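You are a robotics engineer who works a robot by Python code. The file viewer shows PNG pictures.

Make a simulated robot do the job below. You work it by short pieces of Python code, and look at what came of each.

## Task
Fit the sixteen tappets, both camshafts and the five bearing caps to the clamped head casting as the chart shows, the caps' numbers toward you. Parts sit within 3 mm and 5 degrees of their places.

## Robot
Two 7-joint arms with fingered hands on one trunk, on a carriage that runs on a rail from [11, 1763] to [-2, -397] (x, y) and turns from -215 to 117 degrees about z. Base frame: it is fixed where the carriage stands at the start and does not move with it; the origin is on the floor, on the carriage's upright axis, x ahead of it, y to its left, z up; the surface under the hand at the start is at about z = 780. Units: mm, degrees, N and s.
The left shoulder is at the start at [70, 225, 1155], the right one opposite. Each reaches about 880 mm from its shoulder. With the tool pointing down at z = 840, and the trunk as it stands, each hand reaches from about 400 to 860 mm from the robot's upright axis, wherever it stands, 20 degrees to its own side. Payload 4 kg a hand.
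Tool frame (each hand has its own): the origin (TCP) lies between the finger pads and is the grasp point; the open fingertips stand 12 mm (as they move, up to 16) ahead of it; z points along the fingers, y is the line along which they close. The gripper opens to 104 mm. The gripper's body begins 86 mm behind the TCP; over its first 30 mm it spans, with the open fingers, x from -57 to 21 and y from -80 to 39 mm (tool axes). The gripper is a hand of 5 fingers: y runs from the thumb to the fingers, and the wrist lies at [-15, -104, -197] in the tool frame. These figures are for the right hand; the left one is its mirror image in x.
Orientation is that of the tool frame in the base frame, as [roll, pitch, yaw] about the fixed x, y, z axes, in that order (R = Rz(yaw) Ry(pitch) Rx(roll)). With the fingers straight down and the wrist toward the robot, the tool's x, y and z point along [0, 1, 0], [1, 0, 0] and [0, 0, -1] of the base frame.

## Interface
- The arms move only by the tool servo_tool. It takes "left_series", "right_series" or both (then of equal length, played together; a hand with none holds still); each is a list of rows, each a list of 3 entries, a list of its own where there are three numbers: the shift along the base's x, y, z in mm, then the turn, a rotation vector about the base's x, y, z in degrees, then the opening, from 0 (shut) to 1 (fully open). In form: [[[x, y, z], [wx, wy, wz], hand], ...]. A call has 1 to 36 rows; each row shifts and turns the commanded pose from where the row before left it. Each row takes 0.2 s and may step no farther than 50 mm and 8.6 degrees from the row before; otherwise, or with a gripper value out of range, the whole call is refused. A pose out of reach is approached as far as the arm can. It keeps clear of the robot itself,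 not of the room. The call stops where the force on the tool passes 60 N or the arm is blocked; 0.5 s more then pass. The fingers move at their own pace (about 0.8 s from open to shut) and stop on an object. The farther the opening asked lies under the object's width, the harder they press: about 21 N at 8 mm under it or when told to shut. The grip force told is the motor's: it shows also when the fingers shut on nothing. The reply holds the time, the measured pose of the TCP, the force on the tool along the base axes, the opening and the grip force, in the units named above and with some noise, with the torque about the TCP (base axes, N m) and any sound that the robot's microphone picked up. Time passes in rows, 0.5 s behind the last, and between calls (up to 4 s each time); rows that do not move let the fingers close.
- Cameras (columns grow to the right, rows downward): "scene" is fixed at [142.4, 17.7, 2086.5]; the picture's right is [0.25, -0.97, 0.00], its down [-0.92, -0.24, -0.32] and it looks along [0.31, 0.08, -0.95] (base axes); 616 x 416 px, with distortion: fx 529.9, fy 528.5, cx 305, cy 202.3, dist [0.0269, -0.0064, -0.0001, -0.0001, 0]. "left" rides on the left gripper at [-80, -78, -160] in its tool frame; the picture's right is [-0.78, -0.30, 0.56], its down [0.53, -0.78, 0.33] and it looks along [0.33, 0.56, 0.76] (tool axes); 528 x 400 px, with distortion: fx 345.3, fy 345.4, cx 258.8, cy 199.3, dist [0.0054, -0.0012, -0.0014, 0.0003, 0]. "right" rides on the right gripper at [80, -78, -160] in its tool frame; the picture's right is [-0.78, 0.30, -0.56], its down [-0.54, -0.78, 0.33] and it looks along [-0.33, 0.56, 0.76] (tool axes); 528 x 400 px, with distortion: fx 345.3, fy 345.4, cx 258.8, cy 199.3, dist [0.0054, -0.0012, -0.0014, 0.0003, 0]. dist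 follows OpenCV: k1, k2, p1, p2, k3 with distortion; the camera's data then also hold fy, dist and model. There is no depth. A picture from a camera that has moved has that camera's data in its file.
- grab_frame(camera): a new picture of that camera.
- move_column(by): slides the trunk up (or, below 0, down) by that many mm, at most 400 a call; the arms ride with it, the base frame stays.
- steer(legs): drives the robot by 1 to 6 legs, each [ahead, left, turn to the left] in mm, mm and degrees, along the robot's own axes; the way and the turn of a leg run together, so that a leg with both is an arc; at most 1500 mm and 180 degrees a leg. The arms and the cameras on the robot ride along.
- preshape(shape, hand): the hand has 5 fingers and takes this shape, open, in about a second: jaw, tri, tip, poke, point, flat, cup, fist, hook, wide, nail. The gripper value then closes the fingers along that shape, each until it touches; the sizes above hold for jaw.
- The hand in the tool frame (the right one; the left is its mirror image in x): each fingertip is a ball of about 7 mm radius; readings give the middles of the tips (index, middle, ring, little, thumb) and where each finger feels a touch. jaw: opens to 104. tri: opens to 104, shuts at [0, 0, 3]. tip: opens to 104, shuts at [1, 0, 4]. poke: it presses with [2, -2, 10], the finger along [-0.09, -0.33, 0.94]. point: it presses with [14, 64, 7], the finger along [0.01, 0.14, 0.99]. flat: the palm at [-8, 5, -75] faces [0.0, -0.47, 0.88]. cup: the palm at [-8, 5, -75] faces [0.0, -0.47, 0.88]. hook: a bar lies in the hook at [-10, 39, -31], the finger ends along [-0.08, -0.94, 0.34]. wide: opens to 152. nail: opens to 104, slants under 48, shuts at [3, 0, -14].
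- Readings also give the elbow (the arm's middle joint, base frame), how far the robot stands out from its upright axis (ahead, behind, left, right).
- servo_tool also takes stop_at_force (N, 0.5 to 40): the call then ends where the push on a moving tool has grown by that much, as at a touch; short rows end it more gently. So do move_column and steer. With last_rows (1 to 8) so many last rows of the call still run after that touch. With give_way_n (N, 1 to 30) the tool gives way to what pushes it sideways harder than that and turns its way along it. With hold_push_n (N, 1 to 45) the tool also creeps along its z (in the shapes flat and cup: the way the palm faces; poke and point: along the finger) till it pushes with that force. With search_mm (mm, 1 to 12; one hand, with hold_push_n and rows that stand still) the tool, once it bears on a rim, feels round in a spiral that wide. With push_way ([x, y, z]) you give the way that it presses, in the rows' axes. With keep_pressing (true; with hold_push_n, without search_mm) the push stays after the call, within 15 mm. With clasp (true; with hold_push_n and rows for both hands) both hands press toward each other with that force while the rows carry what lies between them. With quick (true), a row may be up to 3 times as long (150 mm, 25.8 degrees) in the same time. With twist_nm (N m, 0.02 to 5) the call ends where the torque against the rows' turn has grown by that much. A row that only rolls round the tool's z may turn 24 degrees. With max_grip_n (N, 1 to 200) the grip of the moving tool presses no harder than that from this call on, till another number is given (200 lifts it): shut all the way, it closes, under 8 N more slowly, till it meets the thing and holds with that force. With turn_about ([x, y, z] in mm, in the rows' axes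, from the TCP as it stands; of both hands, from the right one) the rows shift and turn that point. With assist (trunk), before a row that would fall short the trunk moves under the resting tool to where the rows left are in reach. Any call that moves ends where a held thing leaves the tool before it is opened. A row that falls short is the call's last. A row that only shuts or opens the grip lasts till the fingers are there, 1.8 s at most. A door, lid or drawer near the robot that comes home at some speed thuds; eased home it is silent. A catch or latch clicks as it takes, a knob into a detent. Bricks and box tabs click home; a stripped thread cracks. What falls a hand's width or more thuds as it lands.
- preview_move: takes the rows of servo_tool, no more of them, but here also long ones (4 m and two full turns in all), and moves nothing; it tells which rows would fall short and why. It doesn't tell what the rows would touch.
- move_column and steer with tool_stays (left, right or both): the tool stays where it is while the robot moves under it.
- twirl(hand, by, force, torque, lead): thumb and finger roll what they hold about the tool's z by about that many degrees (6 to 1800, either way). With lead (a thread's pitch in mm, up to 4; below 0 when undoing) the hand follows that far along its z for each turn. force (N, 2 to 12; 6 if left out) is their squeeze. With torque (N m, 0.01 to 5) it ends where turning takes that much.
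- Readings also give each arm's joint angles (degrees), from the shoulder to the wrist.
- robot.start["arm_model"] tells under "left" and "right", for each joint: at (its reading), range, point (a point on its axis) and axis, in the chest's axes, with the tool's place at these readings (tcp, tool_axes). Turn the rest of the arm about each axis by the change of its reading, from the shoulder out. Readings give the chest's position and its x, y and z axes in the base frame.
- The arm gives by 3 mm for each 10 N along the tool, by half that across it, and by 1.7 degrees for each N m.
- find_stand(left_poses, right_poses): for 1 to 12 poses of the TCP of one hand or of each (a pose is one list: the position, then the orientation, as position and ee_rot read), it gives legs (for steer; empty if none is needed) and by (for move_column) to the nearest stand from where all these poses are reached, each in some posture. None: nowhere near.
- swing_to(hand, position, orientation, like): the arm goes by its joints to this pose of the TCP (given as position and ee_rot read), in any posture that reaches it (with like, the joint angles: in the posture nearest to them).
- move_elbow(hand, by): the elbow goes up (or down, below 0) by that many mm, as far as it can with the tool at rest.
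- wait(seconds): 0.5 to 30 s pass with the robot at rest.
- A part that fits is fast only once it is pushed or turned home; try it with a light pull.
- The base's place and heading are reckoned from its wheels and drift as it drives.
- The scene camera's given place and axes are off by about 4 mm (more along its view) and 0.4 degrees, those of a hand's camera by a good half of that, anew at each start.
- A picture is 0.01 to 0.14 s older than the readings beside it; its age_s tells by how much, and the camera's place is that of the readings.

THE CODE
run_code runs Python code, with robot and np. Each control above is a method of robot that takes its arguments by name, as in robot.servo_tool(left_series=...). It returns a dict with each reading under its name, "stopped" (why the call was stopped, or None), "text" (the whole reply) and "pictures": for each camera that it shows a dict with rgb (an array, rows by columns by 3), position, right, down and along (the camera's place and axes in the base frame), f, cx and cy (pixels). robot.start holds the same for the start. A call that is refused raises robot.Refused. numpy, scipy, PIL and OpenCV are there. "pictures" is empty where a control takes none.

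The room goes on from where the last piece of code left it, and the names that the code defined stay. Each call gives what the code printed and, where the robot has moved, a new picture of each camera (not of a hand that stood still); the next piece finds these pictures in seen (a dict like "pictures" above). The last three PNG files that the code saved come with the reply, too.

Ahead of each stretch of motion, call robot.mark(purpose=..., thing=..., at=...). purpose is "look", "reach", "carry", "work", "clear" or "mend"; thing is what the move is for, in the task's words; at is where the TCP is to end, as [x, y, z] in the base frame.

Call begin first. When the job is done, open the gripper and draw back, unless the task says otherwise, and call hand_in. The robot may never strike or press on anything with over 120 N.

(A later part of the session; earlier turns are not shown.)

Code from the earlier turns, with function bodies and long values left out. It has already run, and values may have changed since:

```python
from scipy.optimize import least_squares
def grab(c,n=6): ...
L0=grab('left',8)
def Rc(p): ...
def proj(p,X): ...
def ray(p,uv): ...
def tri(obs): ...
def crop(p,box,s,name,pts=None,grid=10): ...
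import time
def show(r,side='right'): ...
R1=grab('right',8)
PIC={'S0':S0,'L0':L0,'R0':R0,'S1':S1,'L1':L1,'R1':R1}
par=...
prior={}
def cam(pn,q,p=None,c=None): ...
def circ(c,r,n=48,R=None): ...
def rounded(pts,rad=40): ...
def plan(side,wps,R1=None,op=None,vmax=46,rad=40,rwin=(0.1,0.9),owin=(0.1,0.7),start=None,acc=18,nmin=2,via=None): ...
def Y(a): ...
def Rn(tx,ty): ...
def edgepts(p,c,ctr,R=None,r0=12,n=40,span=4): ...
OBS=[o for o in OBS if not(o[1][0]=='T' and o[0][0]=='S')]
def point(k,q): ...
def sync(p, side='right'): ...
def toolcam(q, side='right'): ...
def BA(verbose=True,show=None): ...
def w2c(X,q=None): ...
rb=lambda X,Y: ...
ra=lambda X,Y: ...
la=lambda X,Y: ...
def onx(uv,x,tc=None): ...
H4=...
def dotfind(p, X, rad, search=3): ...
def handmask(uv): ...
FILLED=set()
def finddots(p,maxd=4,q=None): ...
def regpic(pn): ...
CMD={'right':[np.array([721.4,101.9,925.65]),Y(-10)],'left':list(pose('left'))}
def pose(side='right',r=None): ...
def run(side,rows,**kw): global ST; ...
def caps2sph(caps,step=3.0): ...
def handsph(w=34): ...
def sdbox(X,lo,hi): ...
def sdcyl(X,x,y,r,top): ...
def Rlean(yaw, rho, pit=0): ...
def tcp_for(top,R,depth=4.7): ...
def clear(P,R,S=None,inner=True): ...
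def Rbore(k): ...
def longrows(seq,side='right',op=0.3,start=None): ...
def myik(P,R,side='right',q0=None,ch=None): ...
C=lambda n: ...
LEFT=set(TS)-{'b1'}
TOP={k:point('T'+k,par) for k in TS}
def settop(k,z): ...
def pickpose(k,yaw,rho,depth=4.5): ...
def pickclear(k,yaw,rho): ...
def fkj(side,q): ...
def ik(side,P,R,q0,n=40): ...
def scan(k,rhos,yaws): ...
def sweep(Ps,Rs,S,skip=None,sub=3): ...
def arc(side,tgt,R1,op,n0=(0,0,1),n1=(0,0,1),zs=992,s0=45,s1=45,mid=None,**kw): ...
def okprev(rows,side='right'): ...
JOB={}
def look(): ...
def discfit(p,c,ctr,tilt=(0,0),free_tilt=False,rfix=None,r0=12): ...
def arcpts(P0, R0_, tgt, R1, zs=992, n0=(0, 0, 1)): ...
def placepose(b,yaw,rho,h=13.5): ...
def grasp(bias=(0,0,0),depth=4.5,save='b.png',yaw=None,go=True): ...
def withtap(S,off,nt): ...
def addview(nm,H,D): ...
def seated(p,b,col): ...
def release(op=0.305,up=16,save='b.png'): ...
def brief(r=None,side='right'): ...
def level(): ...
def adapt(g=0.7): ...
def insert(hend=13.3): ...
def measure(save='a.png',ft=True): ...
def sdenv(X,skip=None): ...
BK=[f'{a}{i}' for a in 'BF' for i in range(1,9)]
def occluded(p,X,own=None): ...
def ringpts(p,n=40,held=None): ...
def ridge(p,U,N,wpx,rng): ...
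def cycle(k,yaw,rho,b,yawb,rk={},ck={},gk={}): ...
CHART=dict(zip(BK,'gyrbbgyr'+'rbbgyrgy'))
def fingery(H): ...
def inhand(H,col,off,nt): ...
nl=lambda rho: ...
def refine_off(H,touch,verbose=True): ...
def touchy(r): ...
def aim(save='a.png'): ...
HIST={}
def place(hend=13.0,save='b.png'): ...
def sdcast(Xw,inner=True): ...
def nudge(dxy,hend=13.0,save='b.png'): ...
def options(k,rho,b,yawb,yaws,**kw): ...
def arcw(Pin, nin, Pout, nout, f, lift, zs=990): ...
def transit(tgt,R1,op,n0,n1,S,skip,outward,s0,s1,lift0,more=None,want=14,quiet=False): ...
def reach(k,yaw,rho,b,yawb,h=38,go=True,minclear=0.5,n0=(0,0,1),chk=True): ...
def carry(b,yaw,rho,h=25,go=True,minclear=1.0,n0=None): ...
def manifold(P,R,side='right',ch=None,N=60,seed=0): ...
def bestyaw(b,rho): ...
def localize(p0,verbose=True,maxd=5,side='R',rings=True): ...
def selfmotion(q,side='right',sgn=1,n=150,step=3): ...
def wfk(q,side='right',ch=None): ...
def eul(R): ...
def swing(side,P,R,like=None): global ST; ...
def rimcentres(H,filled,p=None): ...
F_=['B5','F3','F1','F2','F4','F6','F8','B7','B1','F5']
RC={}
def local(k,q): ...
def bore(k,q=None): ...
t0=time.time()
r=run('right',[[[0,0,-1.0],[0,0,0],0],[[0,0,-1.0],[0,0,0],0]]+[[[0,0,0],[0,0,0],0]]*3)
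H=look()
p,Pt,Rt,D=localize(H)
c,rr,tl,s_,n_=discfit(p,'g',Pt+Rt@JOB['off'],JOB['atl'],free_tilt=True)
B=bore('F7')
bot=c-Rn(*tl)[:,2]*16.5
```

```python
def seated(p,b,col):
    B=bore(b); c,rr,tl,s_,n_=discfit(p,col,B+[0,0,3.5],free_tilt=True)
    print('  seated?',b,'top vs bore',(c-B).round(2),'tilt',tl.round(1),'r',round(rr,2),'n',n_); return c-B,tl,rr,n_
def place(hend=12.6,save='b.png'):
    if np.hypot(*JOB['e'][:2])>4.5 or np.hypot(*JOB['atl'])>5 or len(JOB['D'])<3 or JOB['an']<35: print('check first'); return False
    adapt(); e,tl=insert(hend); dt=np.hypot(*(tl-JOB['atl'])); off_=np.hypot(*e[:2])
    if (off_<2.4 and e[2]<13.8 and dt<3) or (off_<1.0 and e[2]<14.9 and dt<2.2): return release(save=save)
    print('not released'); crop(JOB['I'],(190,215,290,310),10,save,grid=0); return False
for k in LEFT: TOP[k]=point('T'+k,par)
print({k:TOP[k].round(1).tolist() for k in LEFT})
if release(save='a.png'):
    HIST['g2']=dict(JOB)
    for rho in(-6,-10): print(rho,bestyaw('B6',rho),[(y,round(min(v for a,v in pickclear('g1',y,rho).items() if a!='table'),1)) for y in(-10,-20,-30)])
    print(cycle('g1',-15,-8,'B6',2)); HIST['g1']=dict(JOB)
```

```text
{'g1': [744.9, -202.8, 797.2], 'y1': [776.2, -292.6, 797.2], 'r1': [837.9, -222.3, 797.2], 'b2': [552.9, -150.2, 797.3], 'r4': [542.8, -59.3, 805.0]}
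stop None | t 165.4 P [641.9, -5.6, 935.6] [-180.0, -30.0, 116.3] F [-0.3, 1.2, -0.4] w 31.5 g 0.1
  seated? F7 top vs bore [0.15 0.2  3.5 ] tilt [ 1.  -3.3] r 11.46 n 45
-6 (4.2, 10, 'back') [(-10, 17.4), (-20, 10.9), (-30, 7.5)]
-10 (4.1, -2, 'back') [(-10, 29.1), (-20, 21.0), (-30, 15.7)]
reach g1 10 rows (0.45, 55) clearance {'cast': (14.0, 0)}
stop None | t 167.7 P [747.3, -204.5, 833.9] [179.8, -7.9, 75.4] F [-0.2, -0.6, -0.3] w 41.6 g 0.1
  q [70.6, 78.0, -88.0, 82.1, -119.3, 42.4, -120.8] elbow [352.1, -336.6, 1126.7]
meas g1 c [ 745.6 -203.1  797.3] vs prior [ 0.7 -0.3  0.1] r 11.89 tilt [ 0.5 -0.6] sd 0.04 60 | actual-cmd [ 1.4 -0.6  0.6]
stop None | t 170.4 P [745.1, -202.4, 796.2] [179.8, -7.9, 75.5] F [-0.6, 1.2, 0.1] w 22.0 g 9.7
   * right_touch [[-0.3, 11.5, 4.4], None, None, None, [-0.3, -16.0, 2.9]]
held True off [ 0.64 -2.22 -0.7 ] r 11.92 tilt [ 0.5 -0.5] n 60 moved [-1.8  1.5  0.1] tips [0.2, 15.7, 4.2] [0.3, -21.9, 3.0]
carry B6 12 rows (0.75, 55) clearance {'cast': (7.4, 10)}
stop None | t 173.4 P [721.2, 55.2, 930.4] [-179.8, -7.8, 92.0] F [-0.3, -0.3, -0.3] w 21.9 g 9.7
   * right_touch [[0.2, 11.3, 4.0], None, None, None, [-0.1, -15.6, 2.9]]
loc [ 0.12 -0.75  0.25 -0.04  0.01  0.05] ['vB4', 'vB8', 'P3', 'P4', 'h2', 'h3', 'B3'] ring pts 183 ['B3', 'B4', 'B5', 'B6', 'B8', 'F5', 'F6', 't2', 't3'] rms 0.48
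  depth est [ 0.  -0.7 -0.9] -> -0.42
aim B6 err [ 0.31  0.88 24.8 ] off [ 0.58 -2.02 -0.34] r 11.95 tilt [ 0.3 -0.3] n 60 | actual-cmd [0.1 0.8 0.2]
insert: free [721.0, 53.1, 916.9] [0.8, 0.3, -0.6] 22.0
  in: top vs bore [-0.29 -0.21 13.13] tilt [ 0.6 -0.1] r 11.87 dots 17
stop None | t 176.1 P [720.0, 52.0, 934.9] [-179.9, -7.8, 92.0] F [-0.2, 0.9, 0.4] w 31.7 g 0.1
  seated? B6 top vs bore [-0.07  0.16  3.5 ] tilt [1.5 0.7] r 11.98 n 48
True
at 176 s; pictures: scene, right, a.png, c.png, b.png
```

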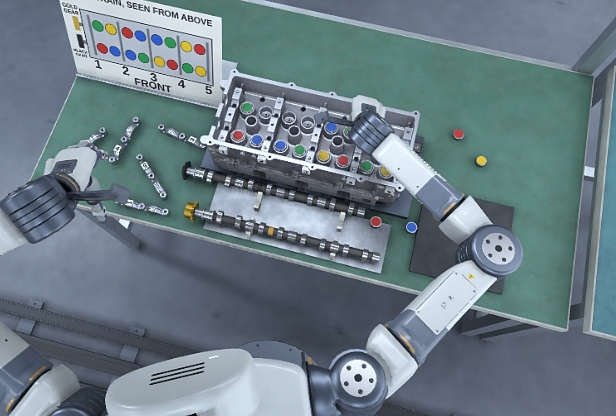

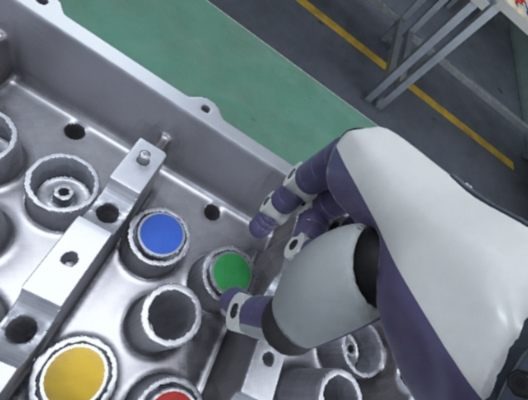

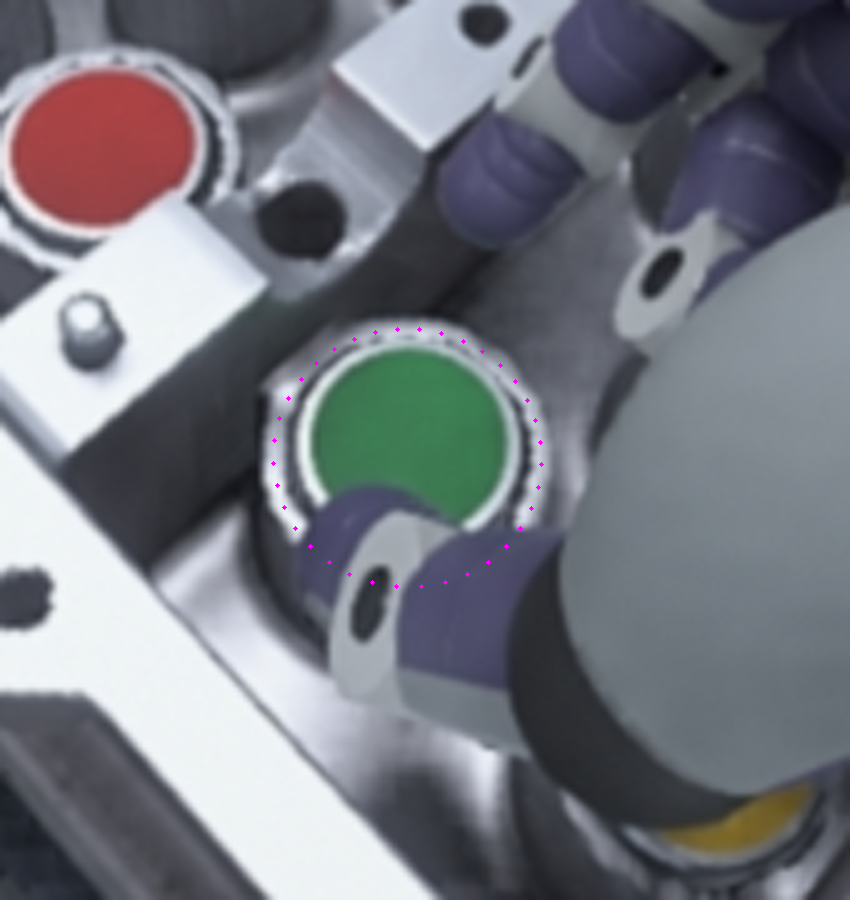

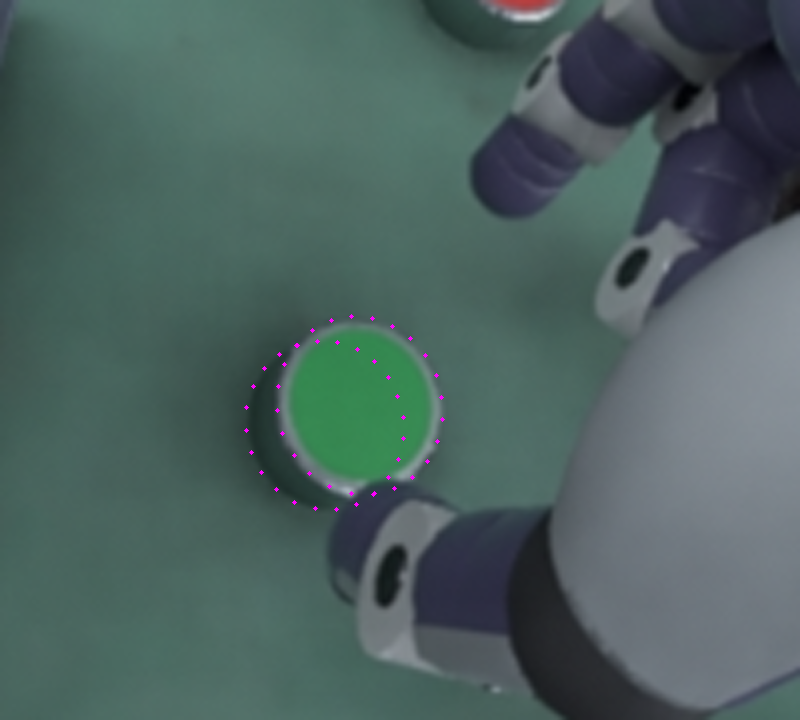

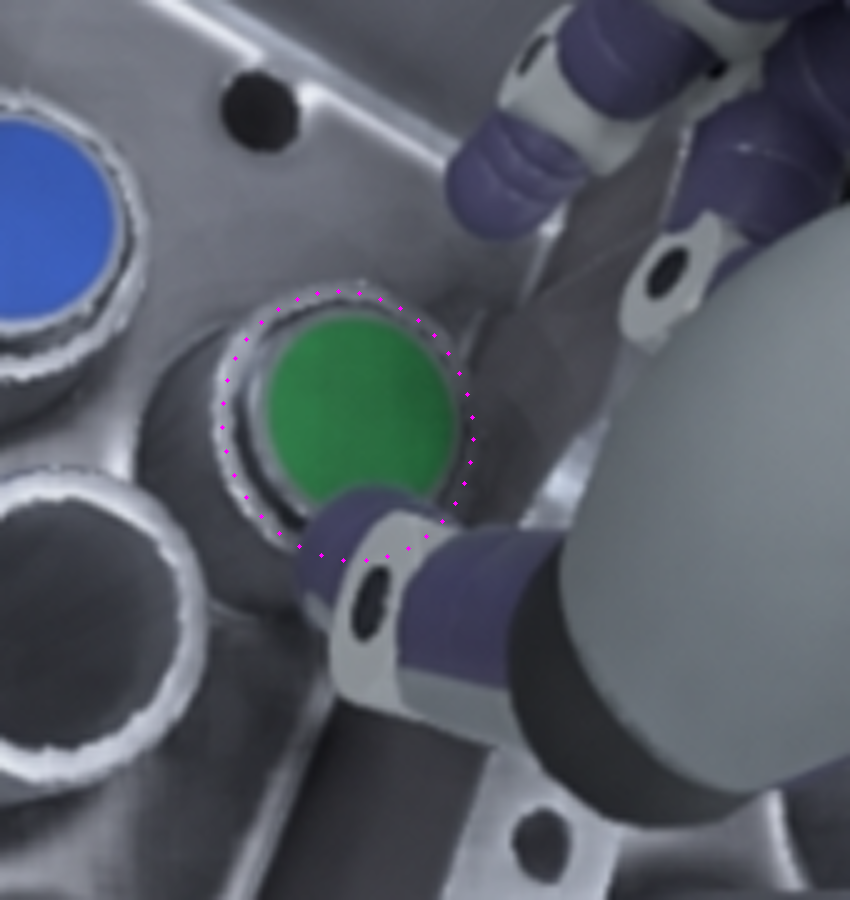

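```python
addview('A9',JOB['A'],{k:v for k,v in JOB['D'].items() if k not in('P3','vB8')})
ok=cycle('r1',-24,0,'B8',7); HIST['r1']=dict(JOB); print(ok)
if ok:
    import shutil; shutil.copy('b.png','a.png')
    ok=cycle('y1',-18,0,'B2',10); HIST['y1']=dict(JOB); print(ok)
```

```text
reach r1 12 rows (0.6, 15) clearance {}
stop None | t 178.9 P [839.5, -223.0, 832.4] [-180.0, 0.0, 66.3] F [0.3, 0.2, 0.3] w 42.0 g 0.1
  q [71.2, 57.9, -80.4, 50.2, -121.5, 51.5, -130.3] elbow [428.2, -251.2, 1092.1]
meas r1 c [ 838.5 -221.1  797.1] vs prior [ 0.7  1.2 -0.2] r 11.83 tilt [ 0.3 -0.3] sd 0.04 60 | actual-cmd [ 0.7 -0.3 -1.4]
stop None | t 181.6 P [839.1, -221.0, 798.1] [-180.0, 0.0, 66.3] F [0.4, 0.6, 0.6] w 21.4 g 10.1
   * right_touch [[-1.7, 12.3, 4.2], None, None, None, [-0.9, -15.8, 2.7]]
held True off [-1.28 -2.41 -0.01] r 11.85 tilt [ 0.8 -0.8] n 59 moved [-1.8 -0.2  0.8] tips [-0.5, 15.7, 3.9] [0.5, -21.0, 3.0]
carry B8 10 rows (0.3, 55) clearance {'cast': (6.3, 8)}
stop None | t 184.1 P [719.9, -49.6, 931.3] [-179.7, 0.0, 97.0] F [0.6, 0.1, -0.1] w 20.9 g 10.5
   * right_touch [[-0.6, 12.5, 3.6], None, None, None, [-1.1, -15.8, 3.4]]
loc [ 0.92 -0.63  0.51 -0.03 -0.01 -0.01] ['P4', 'P5', 'h3', 'h4', 'B4'] ring pts 128 ['B5', 'B6', 'B7', 'B8', 'F7', 'F8', 't3'] rms 0.64
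  depth est [ 0.  -1.6 -2.8] -> -1.21
aim B8 err [ 0.37 -1.22 24.69] off [-1.93 -1.92  0.99] r 12.03 tilt [1.1 0.4] n 60 | actual-cmd [-0.1 -0.8  0.7]
insert: free [720.1, -48.9, 919.1] [0.8, 0.4, -0.7] 20.9
  in: top vs bore [ 0.17 -0.24 13.12] tilt [1.  0.6] r 11.98 dots 12
stop None | t 186.8 P [719.3, -48.4, 935.9] [-179.7, -0.1, 97.0] F [0.2, -0.5, 0.1] w 31.5 g 0.1
  seated? B8 top vs bore [-0.02  0.14  3.5 ] tilt [0.9 0.5] r 12.12 n 48
True
reach y1 10 rows (0.3, 15) clearance {}
stop None | t 189.3 P [776.1, -292.0, 835.0] [179.9, -0.1, 72.4] F [-0.2, -0.1, 0.0] w 41.8 g 0.0
  q [67.2, 74.3, -82.1, 65.3, -115.2, 44.4, -136.3] elbow [365.5, -323.4, 1114.5]
meas y1 c [ 777.  -292.1  797.2] vs prior [ 0.8  0.5 -0. ] r 11.94 tilt [-0.4  0. ] sd 0.03 60 | actual-cmd [-0.4  0.9  0.8]
stop None | t 192.3 P [777.6, -293.0, 794.3] [179.9, -0.1, 72.4] F [0.1, -0.2, 0.1] w 25.1 g 9.9
   * right_touch [[0.8, 14.4, 3.7], None, None, None, [0.4, -13.8, 3.0]]
held True off [-0.43  0.86 -1.71] r 12.03 tilt [1.8 0.4] n 60 moved [ 1.4 -1.5 -0.9] tips [0.6, 19.2, 4.4] [0.3, -19.2, 3.0]
carry B2 18 rows (0.75, 55) clearance {'cast': (8.3, 16)}
stop None | t 196.4 P [720.5, 271.0, 929.0] [179.9, 0.2, 100.2] F [-0.3, 0.2, -0.5] w 25.3 g 9.7
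   * right_touch [[0.6, 15.0, 4.1], None, None, None, [1.4, -13.2, 1.8]]
loc [ 0.05  0.01 -0.46  0.09  0.05  0.02] ['vB4', 'P1', 'P2', 'h1', 'B1'] ring pts 164 ['B1', 'B2', 'B4', 'F1', 'F2', 't0', 't1'] rms 0.7
  depth est [0.  2.  0.2] -> 0.87
aim B2 err [ 0.87  1.51 25.42] off [ 0.05  1.11 -2.41] r 12.04 tilt [0.3 1.5] n 60 | actual-cmd [ 1.   0.9 -0.3]
insert: free [719.0, 269.4, 917.9] [-0.1, 0.3, 2.8] 25.6
  in: top vs bore [-0.12 -0.13 14.  ] tilt [-0.4  2.2] r 12.05 dots 14
stop None | t 199.2 P [717.6, 268.8, 932.0] [179.9, 0.2, 100.1] F [0.8, -0.4, 0.1] w 31.6 g 0.0
  seated? B2 top vs bore [ 0.19 -0.13  3.5 ] tilt [ 0.1 -0.1] r 12.0 n 56
True
at 199 s; pictures: scene, right, a.png, c.png, b.png
```

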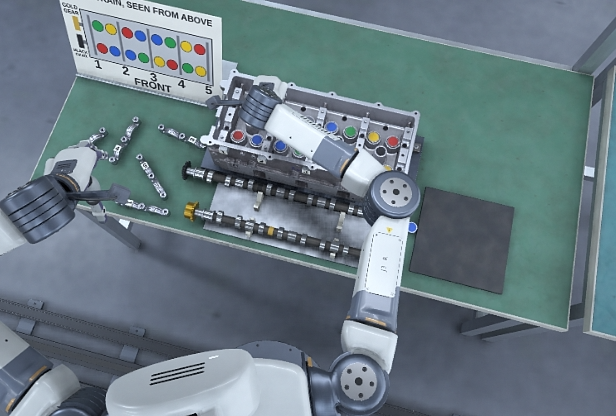

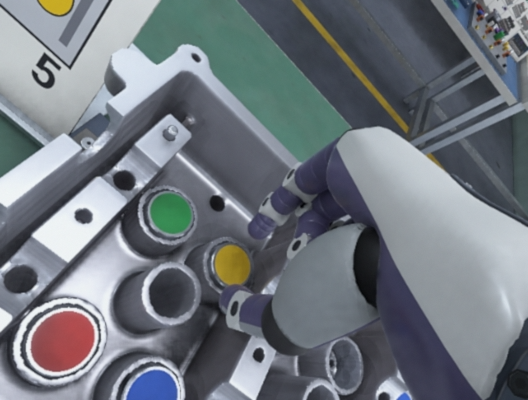

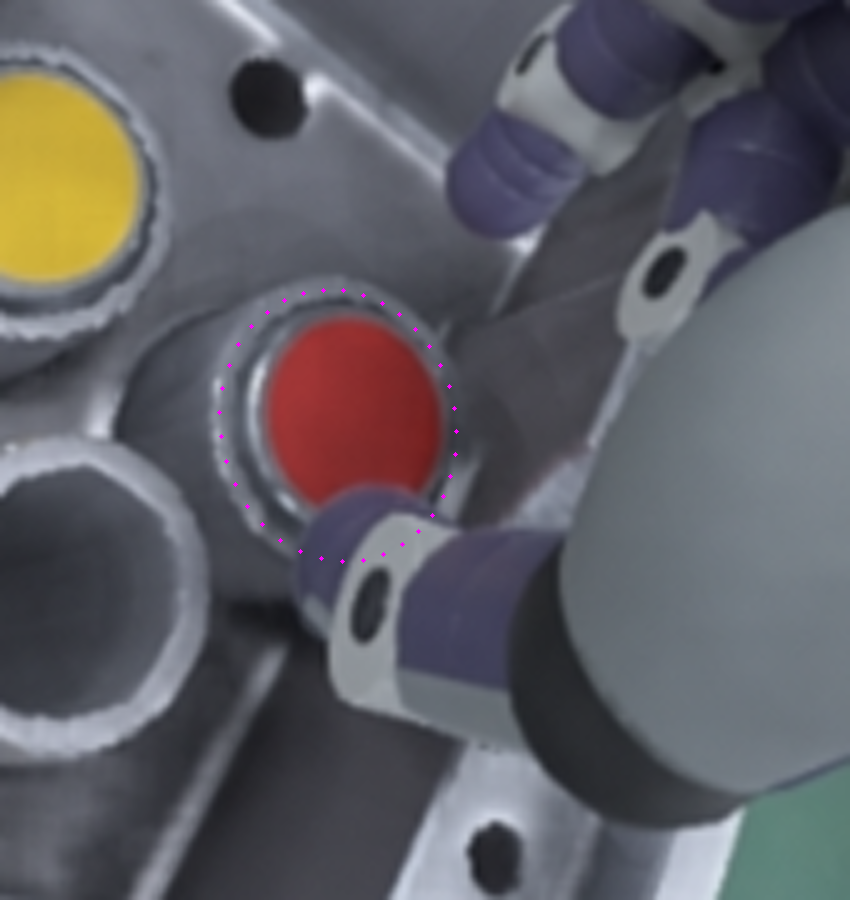

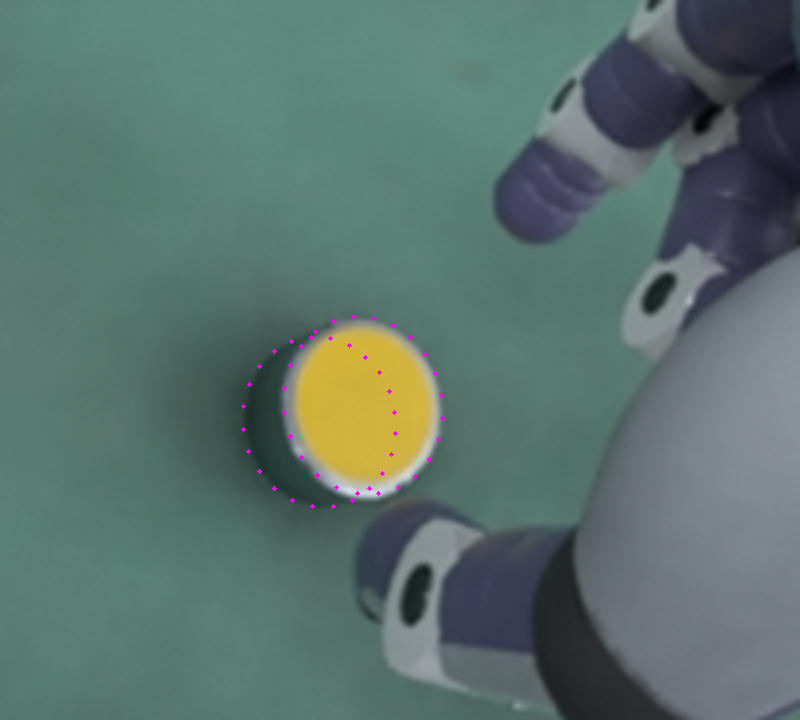

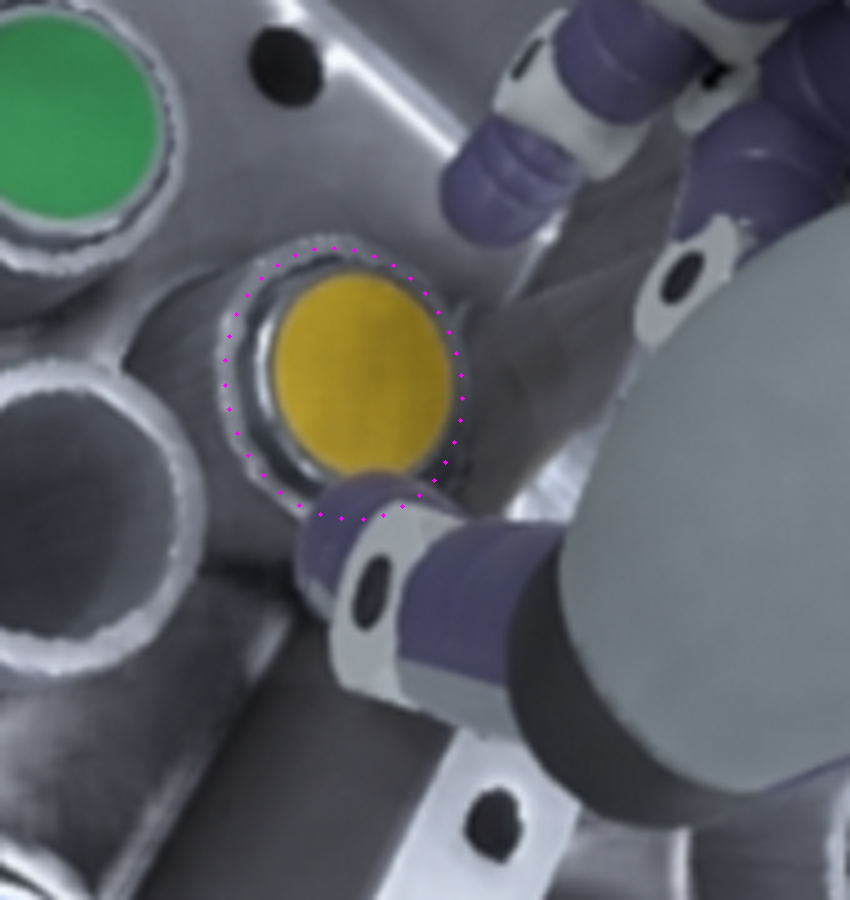

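```python
for yaw in(-20,-12,-6,0): print(yaw,{a:round(v,1) for a,v in pickclear('b2',yaw,0).items() if v<15})
for rho in(-8,-15):
    for yaw in(-50,-55,-60,-66): print('r4',rho,yaw,{a:round(v,1) for a,v in pickclear('r4',yaw,rho).items() if v<15})
ok=cycle('b2',-10,0,'B4',10); HIST['b2']=dict(JOB); print(ok)
```

```text
-20 {'mat': 1.5, 'table': 4.6}
-12 {'plate': 12.6, 'mat': 5.0, 'table': 4.6}
-6 {'plate': 9.7, 'mat': 7.8, 'table': 4.6}
0 {'plate': 6.1, 'mat': 9.5, 'table': 4.6}
r4 -8 -50 {'cast': -1.8, 'plate': 3.6, 'mat': 4.5, 'table': 12.3, 'shaft': 10.0}
r4 -8 -55 {'cast': 2.1, 'plate': 5.6, 'mat': 4.5, 'table': 12.3, 'shaft': 7.7}
r4 -8 -60 {'cast': 5.8, 'plate': 7.9, 'mat': 4.5, 'table': 12.3, 'shaft': 5.3}
r4 -8 -66 {'cast': 10.1, 'plate': 10.9, 'mat': 4.5, 'table': 12.3, 'shaft': 2.5}
r4 -15 -50 {'cast': 0.3, 'plate': 3.9, 'mat': 4.5, 'table': 12.3, 'shaft': 10.1}
r4 -15 -55 {'cast': 3.7, 'plate': 6.0, 'mat': 4.5, 'table': 12.3, 'shaft': 7.7}
r4 -15 -60 {'cast': 7.1, 'plate': 8.4, 'mat': 4.5, 'table': 12.3, 'shaft': 5.3}
r4 -15 -66 {'cast': 11.2, 'plate': 11.4, 'mat': 4.5, 'table': 12.3, 'shaft': 2.5}
reach b2 16 rows (0.9, 55) clearance {}
stop None | t 203.0 P [550.3, -150.3, 833.2] [179.8, 0.2, 80.1] F [0.3, 0.0, 0.1] w 41.1 g 0.2
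  q [65.9, 94.9, -92.9, 126.8, -145.9, 58.5, -94.2] elbow [268.9, -380.7, 1158.8]
meas b2 c [ 553.1 -150.   797.3] vs prior [0.2 0.1 0. ] r 12.13 tilt [-0.5  0.1] sd 0.04 60 | actual-cmd [-2.1 -0.7 -0.7]
stop None | t 205.6 P [555.2, -148.9, 797.9] [179.8, 0.2, 80.1] F [0.2, 0.1, 1.0] w 22.3 g 10.0
   * right_touch [[-1.5, 13.0, 3.8], None, None, None, [-1.2, -14.7, 2.4]]
held True off [-0.67 -1.73 -0.27] r 12.17 tilt [ 0.3 -0.6] n 54 moved [-0.1  0.7  0.5] tips [-0.6, 17.2, 3.5] [-0.2, -20.9, 2.7]
carry B4 14 rows (0.75, 135) clearance {'cast': (7.4, 3), 'plate': (12.7, 0)}
stop None | t 208.9 P [721.6, 164.8, 930.5] [-180.0, 0.1, 100.2] F [-0.5, 0.3, -1.2] w 21.6 g 9.8
   * right_touch [[-0.5, 12.8, 3.9], None, None, None, [-0.5, -15.1, 3.1]]
loc [ 0.57 -1.3   0.73  0.01  0.06  0.  ] ['vB3', 'P2', 'P3', 'h1', 'h2', 'B2'] ring pts 212 ['B1', 'B2', 'B3', 'B4', 'B5', 'B6', 'F3', 'F4', 't0', 't1'] rms 0.59
  depth est [ 0.  -0.8 -1. ] -> -0.52
aim B4 err [ 1.18  0.38 25.04] off [-1.22 -1.02  0.16] r 12.32 tilt [ 0.6 -0.1] n 57 | actual-cmd [0.4 0.7 0.5]
insert: free [719.0, 163.1, 917.6] [0.1, 1.3, -0.1] 21.6
  in: top vs bore [-0.44 -0.54 12.62] tilt [1.6 0. ] r 12.32 dots 19
stop None | t 211.7 P [720.0, 161.5, 935.7] [-180.0, 0.1, 100.2] F [0.1, 0.5, -0.7] w 30.6 g 0.1
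  seated? B4 top vs bore [ 0.23 -0.    3.5 ] tilt [0.2 0.3] r 12.34 n 54
True
at 212 s; pictures: scene, right, c.png, b.png
```

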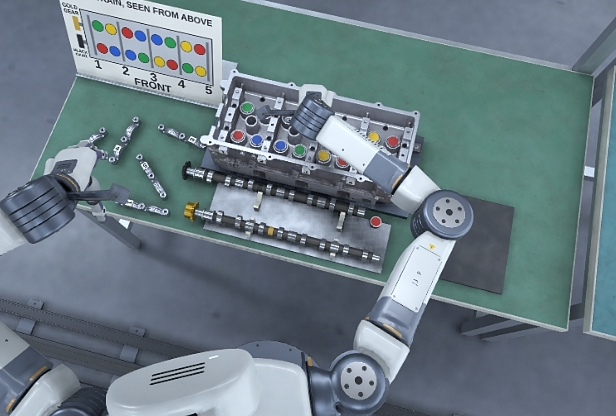

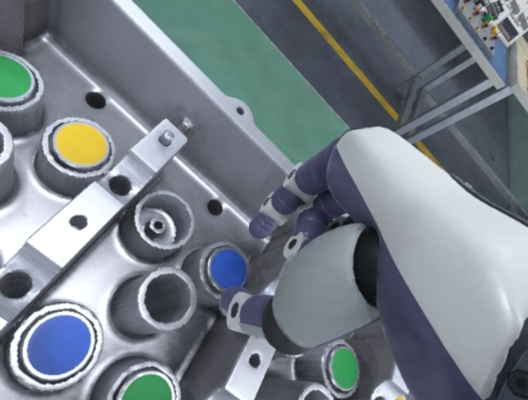

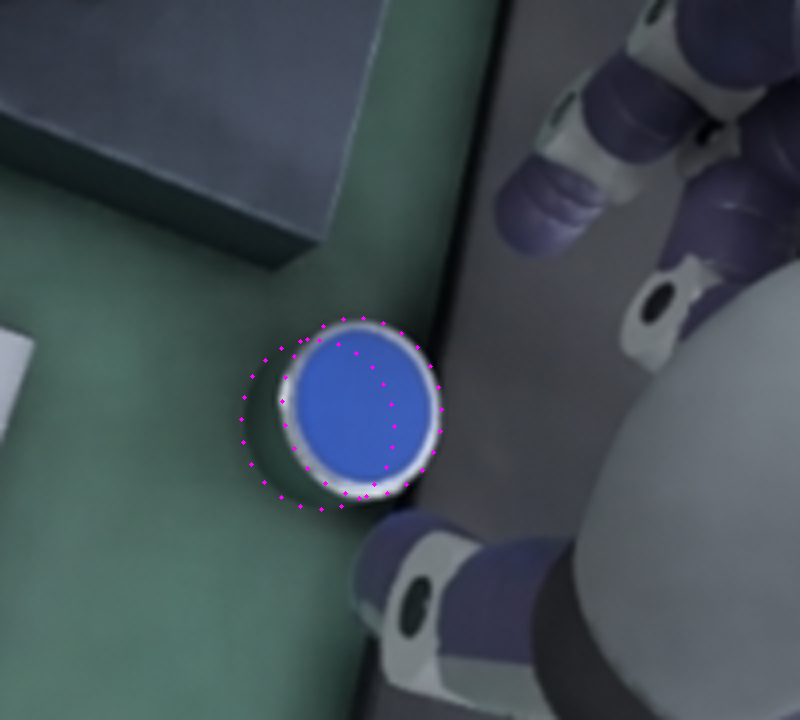

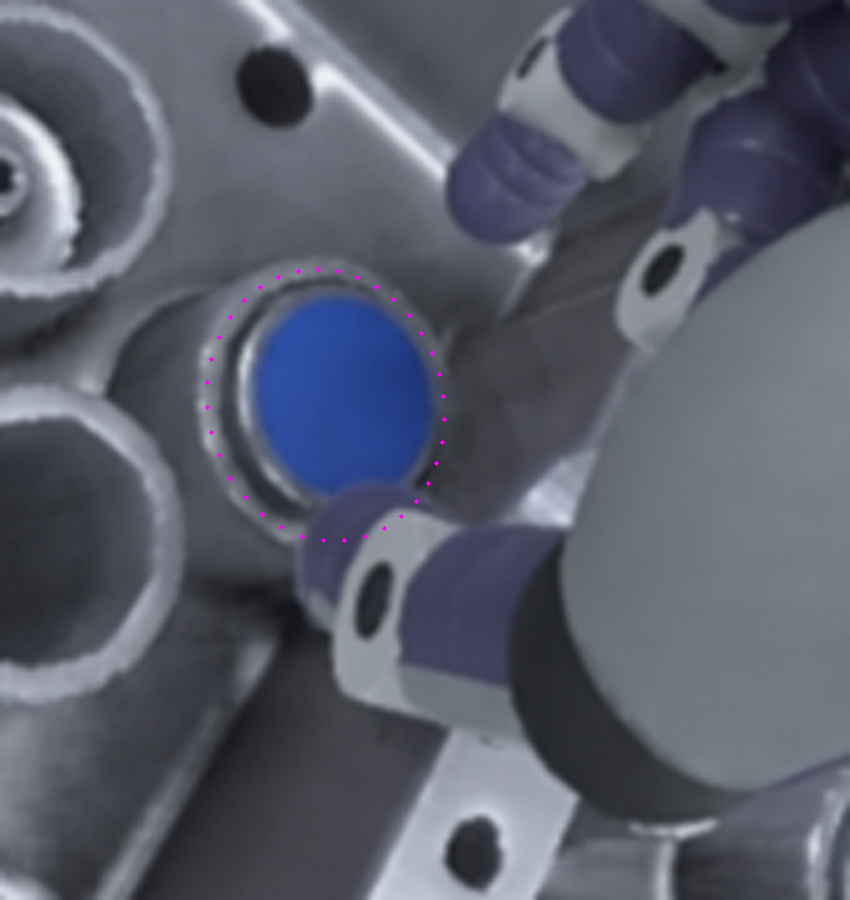

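```python
P0,R0_=pose(); P_,R_,n=pickpose('r4',-60,-12); tgt=P_+[0,0,38]
w=[np.r_[P0[:2],995],np.array([525,-55,990.]),np.array([535,-59,875.]),tgt]
L=np.linalg.norm(np.diff(rounded([P0]+w,50),axis=0),axis=1).sum()
rows,Ps,Rs=plan('right',w,R_,0.41,rad=50,rwin=(35/L,1-125/L),owin=(35/L,.7))
print(len(rows),sweep(Ps,Rs,handsph(42),'r4'))
Pb,Rb=placepose('B3',-14,-12); print(clear(Pb,Rb))
ok=okprev(rows+[[[0,0,-10],[0,0,0],.41]]*4+longrows([(np.array([535,-59,875.]),R_),(np.array([525,-55,990.]),R_),(Pb+[0,0,70],Rb),(Pb,Rb)],start=(P_,R_))); print(ok)
if ok:
    JOB.clear(); JOB.update(k='r4',yaw=-60,rho=-12,b='B3',yawb=-14)
    robot.mark(purpose='reach',thing='red tappet',at=P_.round(1).tolist())
    r=run('right',rows); brief(); print(r['right_joint angles'],r['right_elbow']); print(measure('a.png'))
```

```text
16 {'cast': (6.6, 15)}
{'front': 65.1, 'back': 6.8, 'right': 227.9, 'left': 136.6, 'outer': 78.3, 'ped': 7.3, 'tube': 7.4}
True
stop None | t 215.3 P [541.6, -61.3, 841.3] [179.9, -12.0, 30.4] F [-0.3, 0.2, 0.0] w 40.9 g 0.1
[70.0, 70.0, -93.5, 128.7, -140.1, 101.3, -32.8] [383.8, -306.1, 1108.4]
meas r4 c [543.6 -58.6 804.9] vs prior [ 0.8  0.7 -0.1] r 11.82 tilt [ 0.3 -0.7] sd 0.03 56 | actual-cmd [-0.7 -1.1 -0.1]
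True
at 215 s; pictures: scene, right, a.png
```

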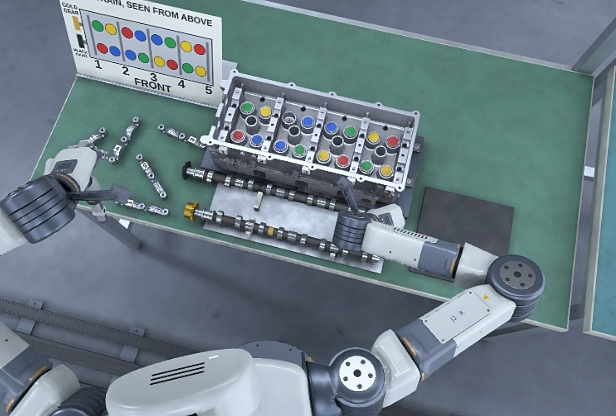

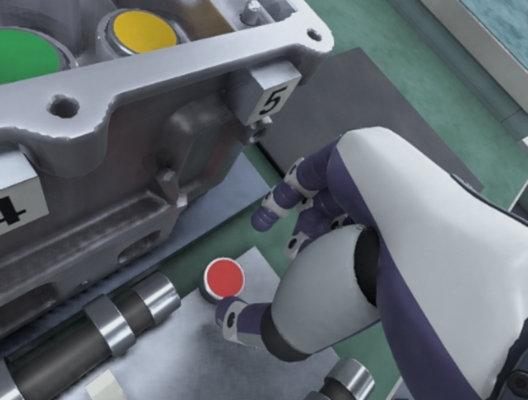

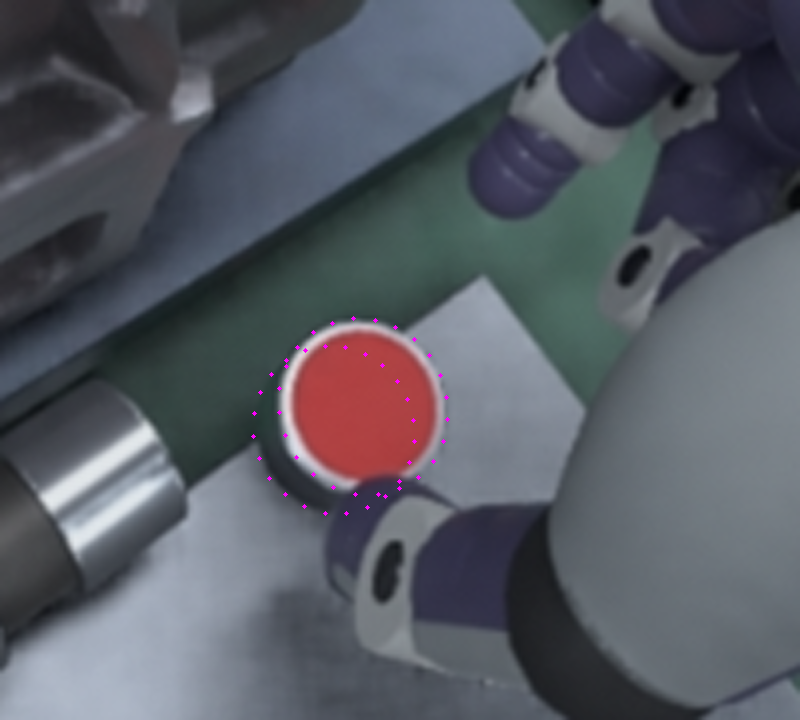

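```python
if grasp(save='c.png') and level()<3:
    P0,R0_=pose(); R_=Rlean(-14,-12); tgt=bore('B3')+[0,0,25]-R_@JOB['off']
    w=[P0+[-3,0,60],np.array([528,-55,992.]),np.r_[tgt[:2],992],tgt]
    L=np.linalg.norm(np.diff(rounded([P0]+w,45),axis=0),axis=1).sum()
    rows,Ps,Rs=plan('right',w,R_,0.0,rad=45,rwin=(160/L,1-42/L))
    sw=sweep(Ps[1:],Rs[1:],withtap(handsph(28),JOB['off'],JOB['ntool']),'r4'); print(len(rows),sw)
    if okprev(rows+[[[0,0,-13],[0,0,0],0]]) and min(v[0] for v in sw.values())>2:
        robot.mark(purpose='carry',thing='red tappet',at=(tgt-[0,0,12]).round(1).tolist())
        r=run('right',rows); brief(); aim(None); print(place()); HIST['r4']=dict(JOB)
```

```text
stop None | t 218.0 P [542.2, -60.2, 803.4] [179.9, -12.0, 30.4] F [0.4, 0.7, -0.2] w 22.7 g 10.2
   * right_touch [[1.1, 12.0, 4.2], None, None, None, [-0.2, -17.0, 3.1]]
held True off [ 0.49 -2.1  -0.86] r 11.99 tilt [-0.1 -0.8] n 60 moved [-1.6  0.1 -0. ] tips [-0.2, 16.4, 4.1] [0.5, -21.5, 3.4]
15 {'cast': (6.8, 13), 'shaft': (6.4, 0)}
stop None | t 221.5 P [720.3, 208.8, 929.8] [-179.9, -12.1, 76.4] F [-0.2, -0.7, -1.1] w 22.7 g 9.9
   * right_touch [[1.4, 12.4, 3.7], None, None, None, [-0.7, -16.3, 3.0]]
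loc [ 0.64  0.03 -0.93  0.08  0.04  0.03] ['P2', 'P3', 'h1', 'B2'] ring pts 135 ['B1', 'B2', 'B3', 'F2', 'F3', 't0', 't1'] rms 0.76
  depth est [ 0.   0.4 -0.7] -> 0.02
aim B3 err [-0.55 -0.25 24.72] off [ 0.68 -1.94 -0.84] r 12.06 tilt [ 0.6 -0.9] n 60 | actual-cmd [-0.9 -0.5 -0.3]
insert: free [722.5, 209.7, 917.1] [0.5, -0.1, -0.4] 22.9
  in: top vs bore [ 1.13 -0.28 11.99] tilt [ 0.3 -0.6] r 12.02 dots 11
stop None | t 224.4 P [721.0, 208.5, 932.1] [-179.9, -12.2, 76.4] F [0.2, -0.8, -0.3] w 32.1 g 0.1
  seated? B3 top vs bore [ 0.15 -0.63  3.5 ] tilt [ 2.6 -1.4] r 11.98 n 47
True
at 224 s; pictures: scene, right, c.png, b.png
```

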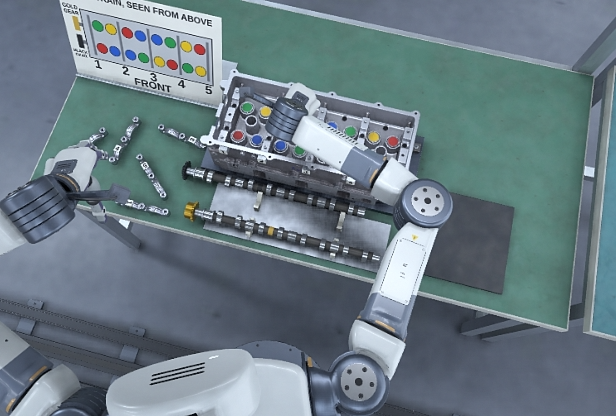

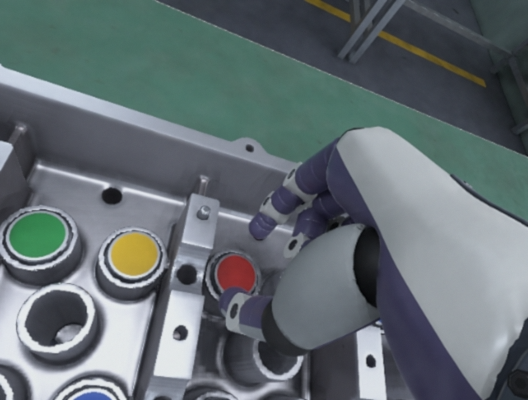

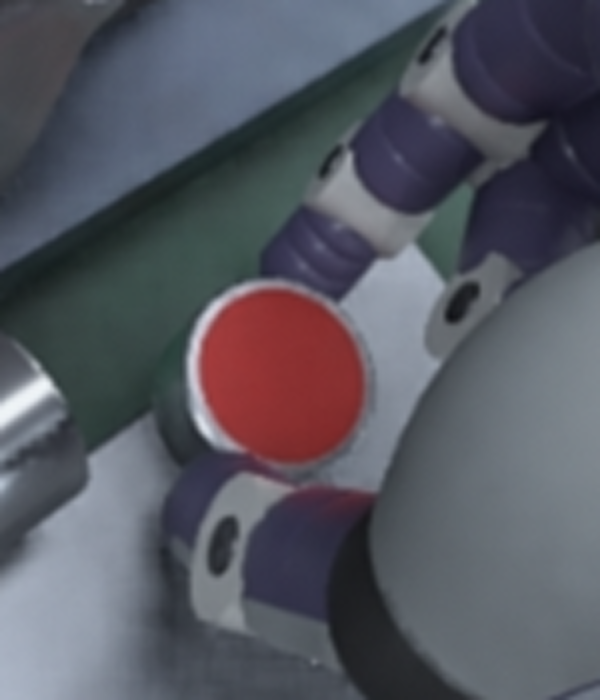

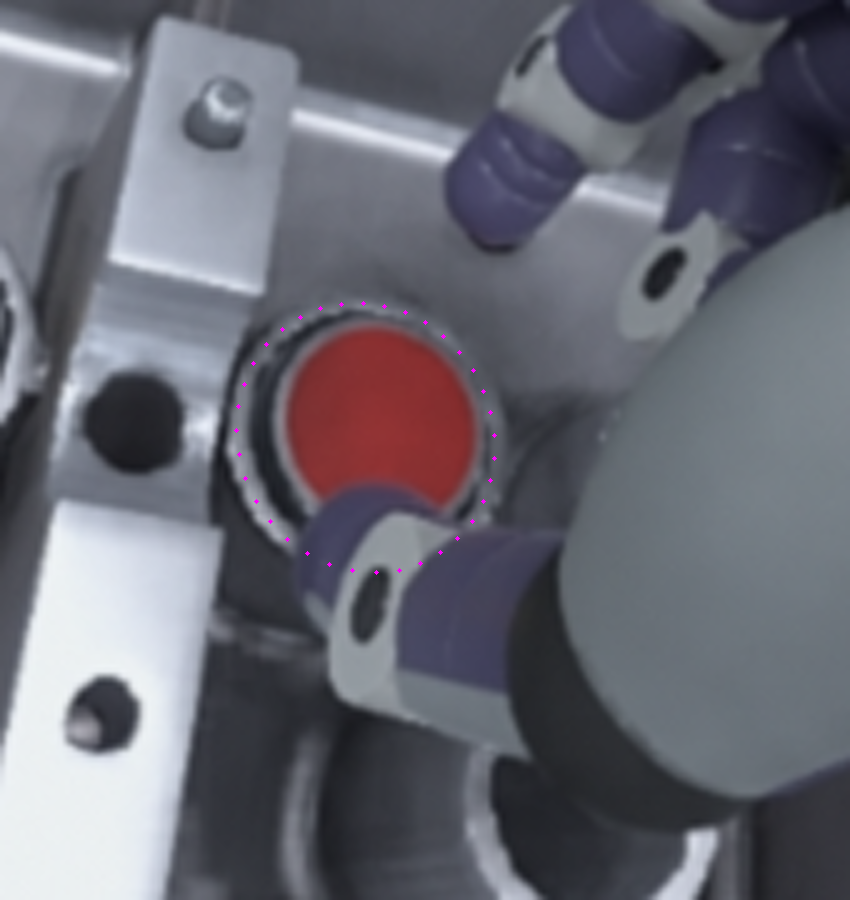

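```python
order=['B5','F3','F1','F2','F4','F6','F8','B7','B1','F5','F7','B6','B8','B2','B4','B3']
views=[]
for k,i in(('y2',6),('y3',7),('g4',8),('y4',9),('g2',10),('g1',11),('r1',12),('y1',13),('b2',14),('r4',15)):
    for key,n in(('A',i),('Z',i+1)):
        if key in HIST[k]:
            FILLED.clear(); FILLED.update(order[:n]); p,Pt,Rt,D=localize(HIST[k][key],False); views.append((k+key,p,order[:n]))
FILLED.clear(); FILLED.update(order)
VIEW={v[0]:v[1] for v in views}
for b in BK:
    obs=[];tls=[]
    for nm,p,fl in views:
        if b not in fl: continue
        c0=bore(b)+[0,0,3.5]
        if (c0-p['position'])@Rc(p)[2]<60: continue
        U=proj(p,circ(c0,12,12))
        if U.min()<3 or U[:,0].max()>524 or U[:,1].max()>396 or (sum(handmask(u) for u in U)>0 and b!=fl[-1]): continue
        try: c,rr,tl,s_,n_=discfit(p,CHART[b],c0,free_tilt=True)
        except Exception: continue
        if n_>=52 and 11.2<rr<12.7: obs.append((p,proj(p,c)[0])); tls.append(tl)
    if len(obs)>=2:
        X,e=tri(obs); d=np.array([ray(*o)[0] for o in obs]); ang=np.degrees(np.arccos((d@d.T).min()))
        print(b,CHART[b],len(obs),'views, spread',round(ang),'top-bore',(X-bore(b)).round(1),'tilt',np.median(tls,0).round(1))
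    else: print(b,len(obs),np.round(tls,1))
S3=grab('scene',8); L2=grab('left',8)
crop(L2,(370,150,528,300),9,'a.png')
crop(HIST['g4']['H'],(0,0,260,200),6,'b.png')
crop(L0,(250,170,528,400),5,'c.png')
```

```text
B1 g 6 views, spread 52 top-bore [-0.4 -0.5  3.7] tilt [-0.5  0.2]
B2 y 5 views, spread 29 top-bore [ 0.1 -0.2  3.8] tilt [0.1 0. ]
B3 0 []
B4 1 [[0.2 0.3]]
B5 b 5 views, spread 36 top-bore [ 0.2 -0.   3.5] tilt [-0.1 -0.4]
B6 g 4 views, spread 51 top-bore [0.1 0.  3.6] tilt [0.1 0.2]
B7 y 2 views, spread 1 top-bore [-4.3  1.2 12.4] tilt [ 0.2 -0.6]
B8 0 []
F1 r 4 views, spread 58 top-bore [-0.1 -0.7  3.7] tilt [2.3 0.6]
F2 0 []
F3 b 6 views, spread 58 top-bore [ 0.5 -0.3  3.7] tilt [0.2 0.2]
F4 g 2 views, spread 1 top-bore [-1.5 -3.1  9.5] tilt [-0.8  0.5]
F5 y 2 views, spread 1 top-bore [ 0.2 -0.8  5.1] tilt [ 0.  -0.2]
F6 r 2 views, spread 1 top-bore [-0.3 -0.3  3.6] tilt [-0.6 -0.3]
F7 g 2 views, spread 1 top-bore [-0.2  0.8 13.1] tilt [ 3.7 -2. ]
F8 1 [[0.8 0.2]]
at 224 s; pictures: a.png, b.png, c.png
```

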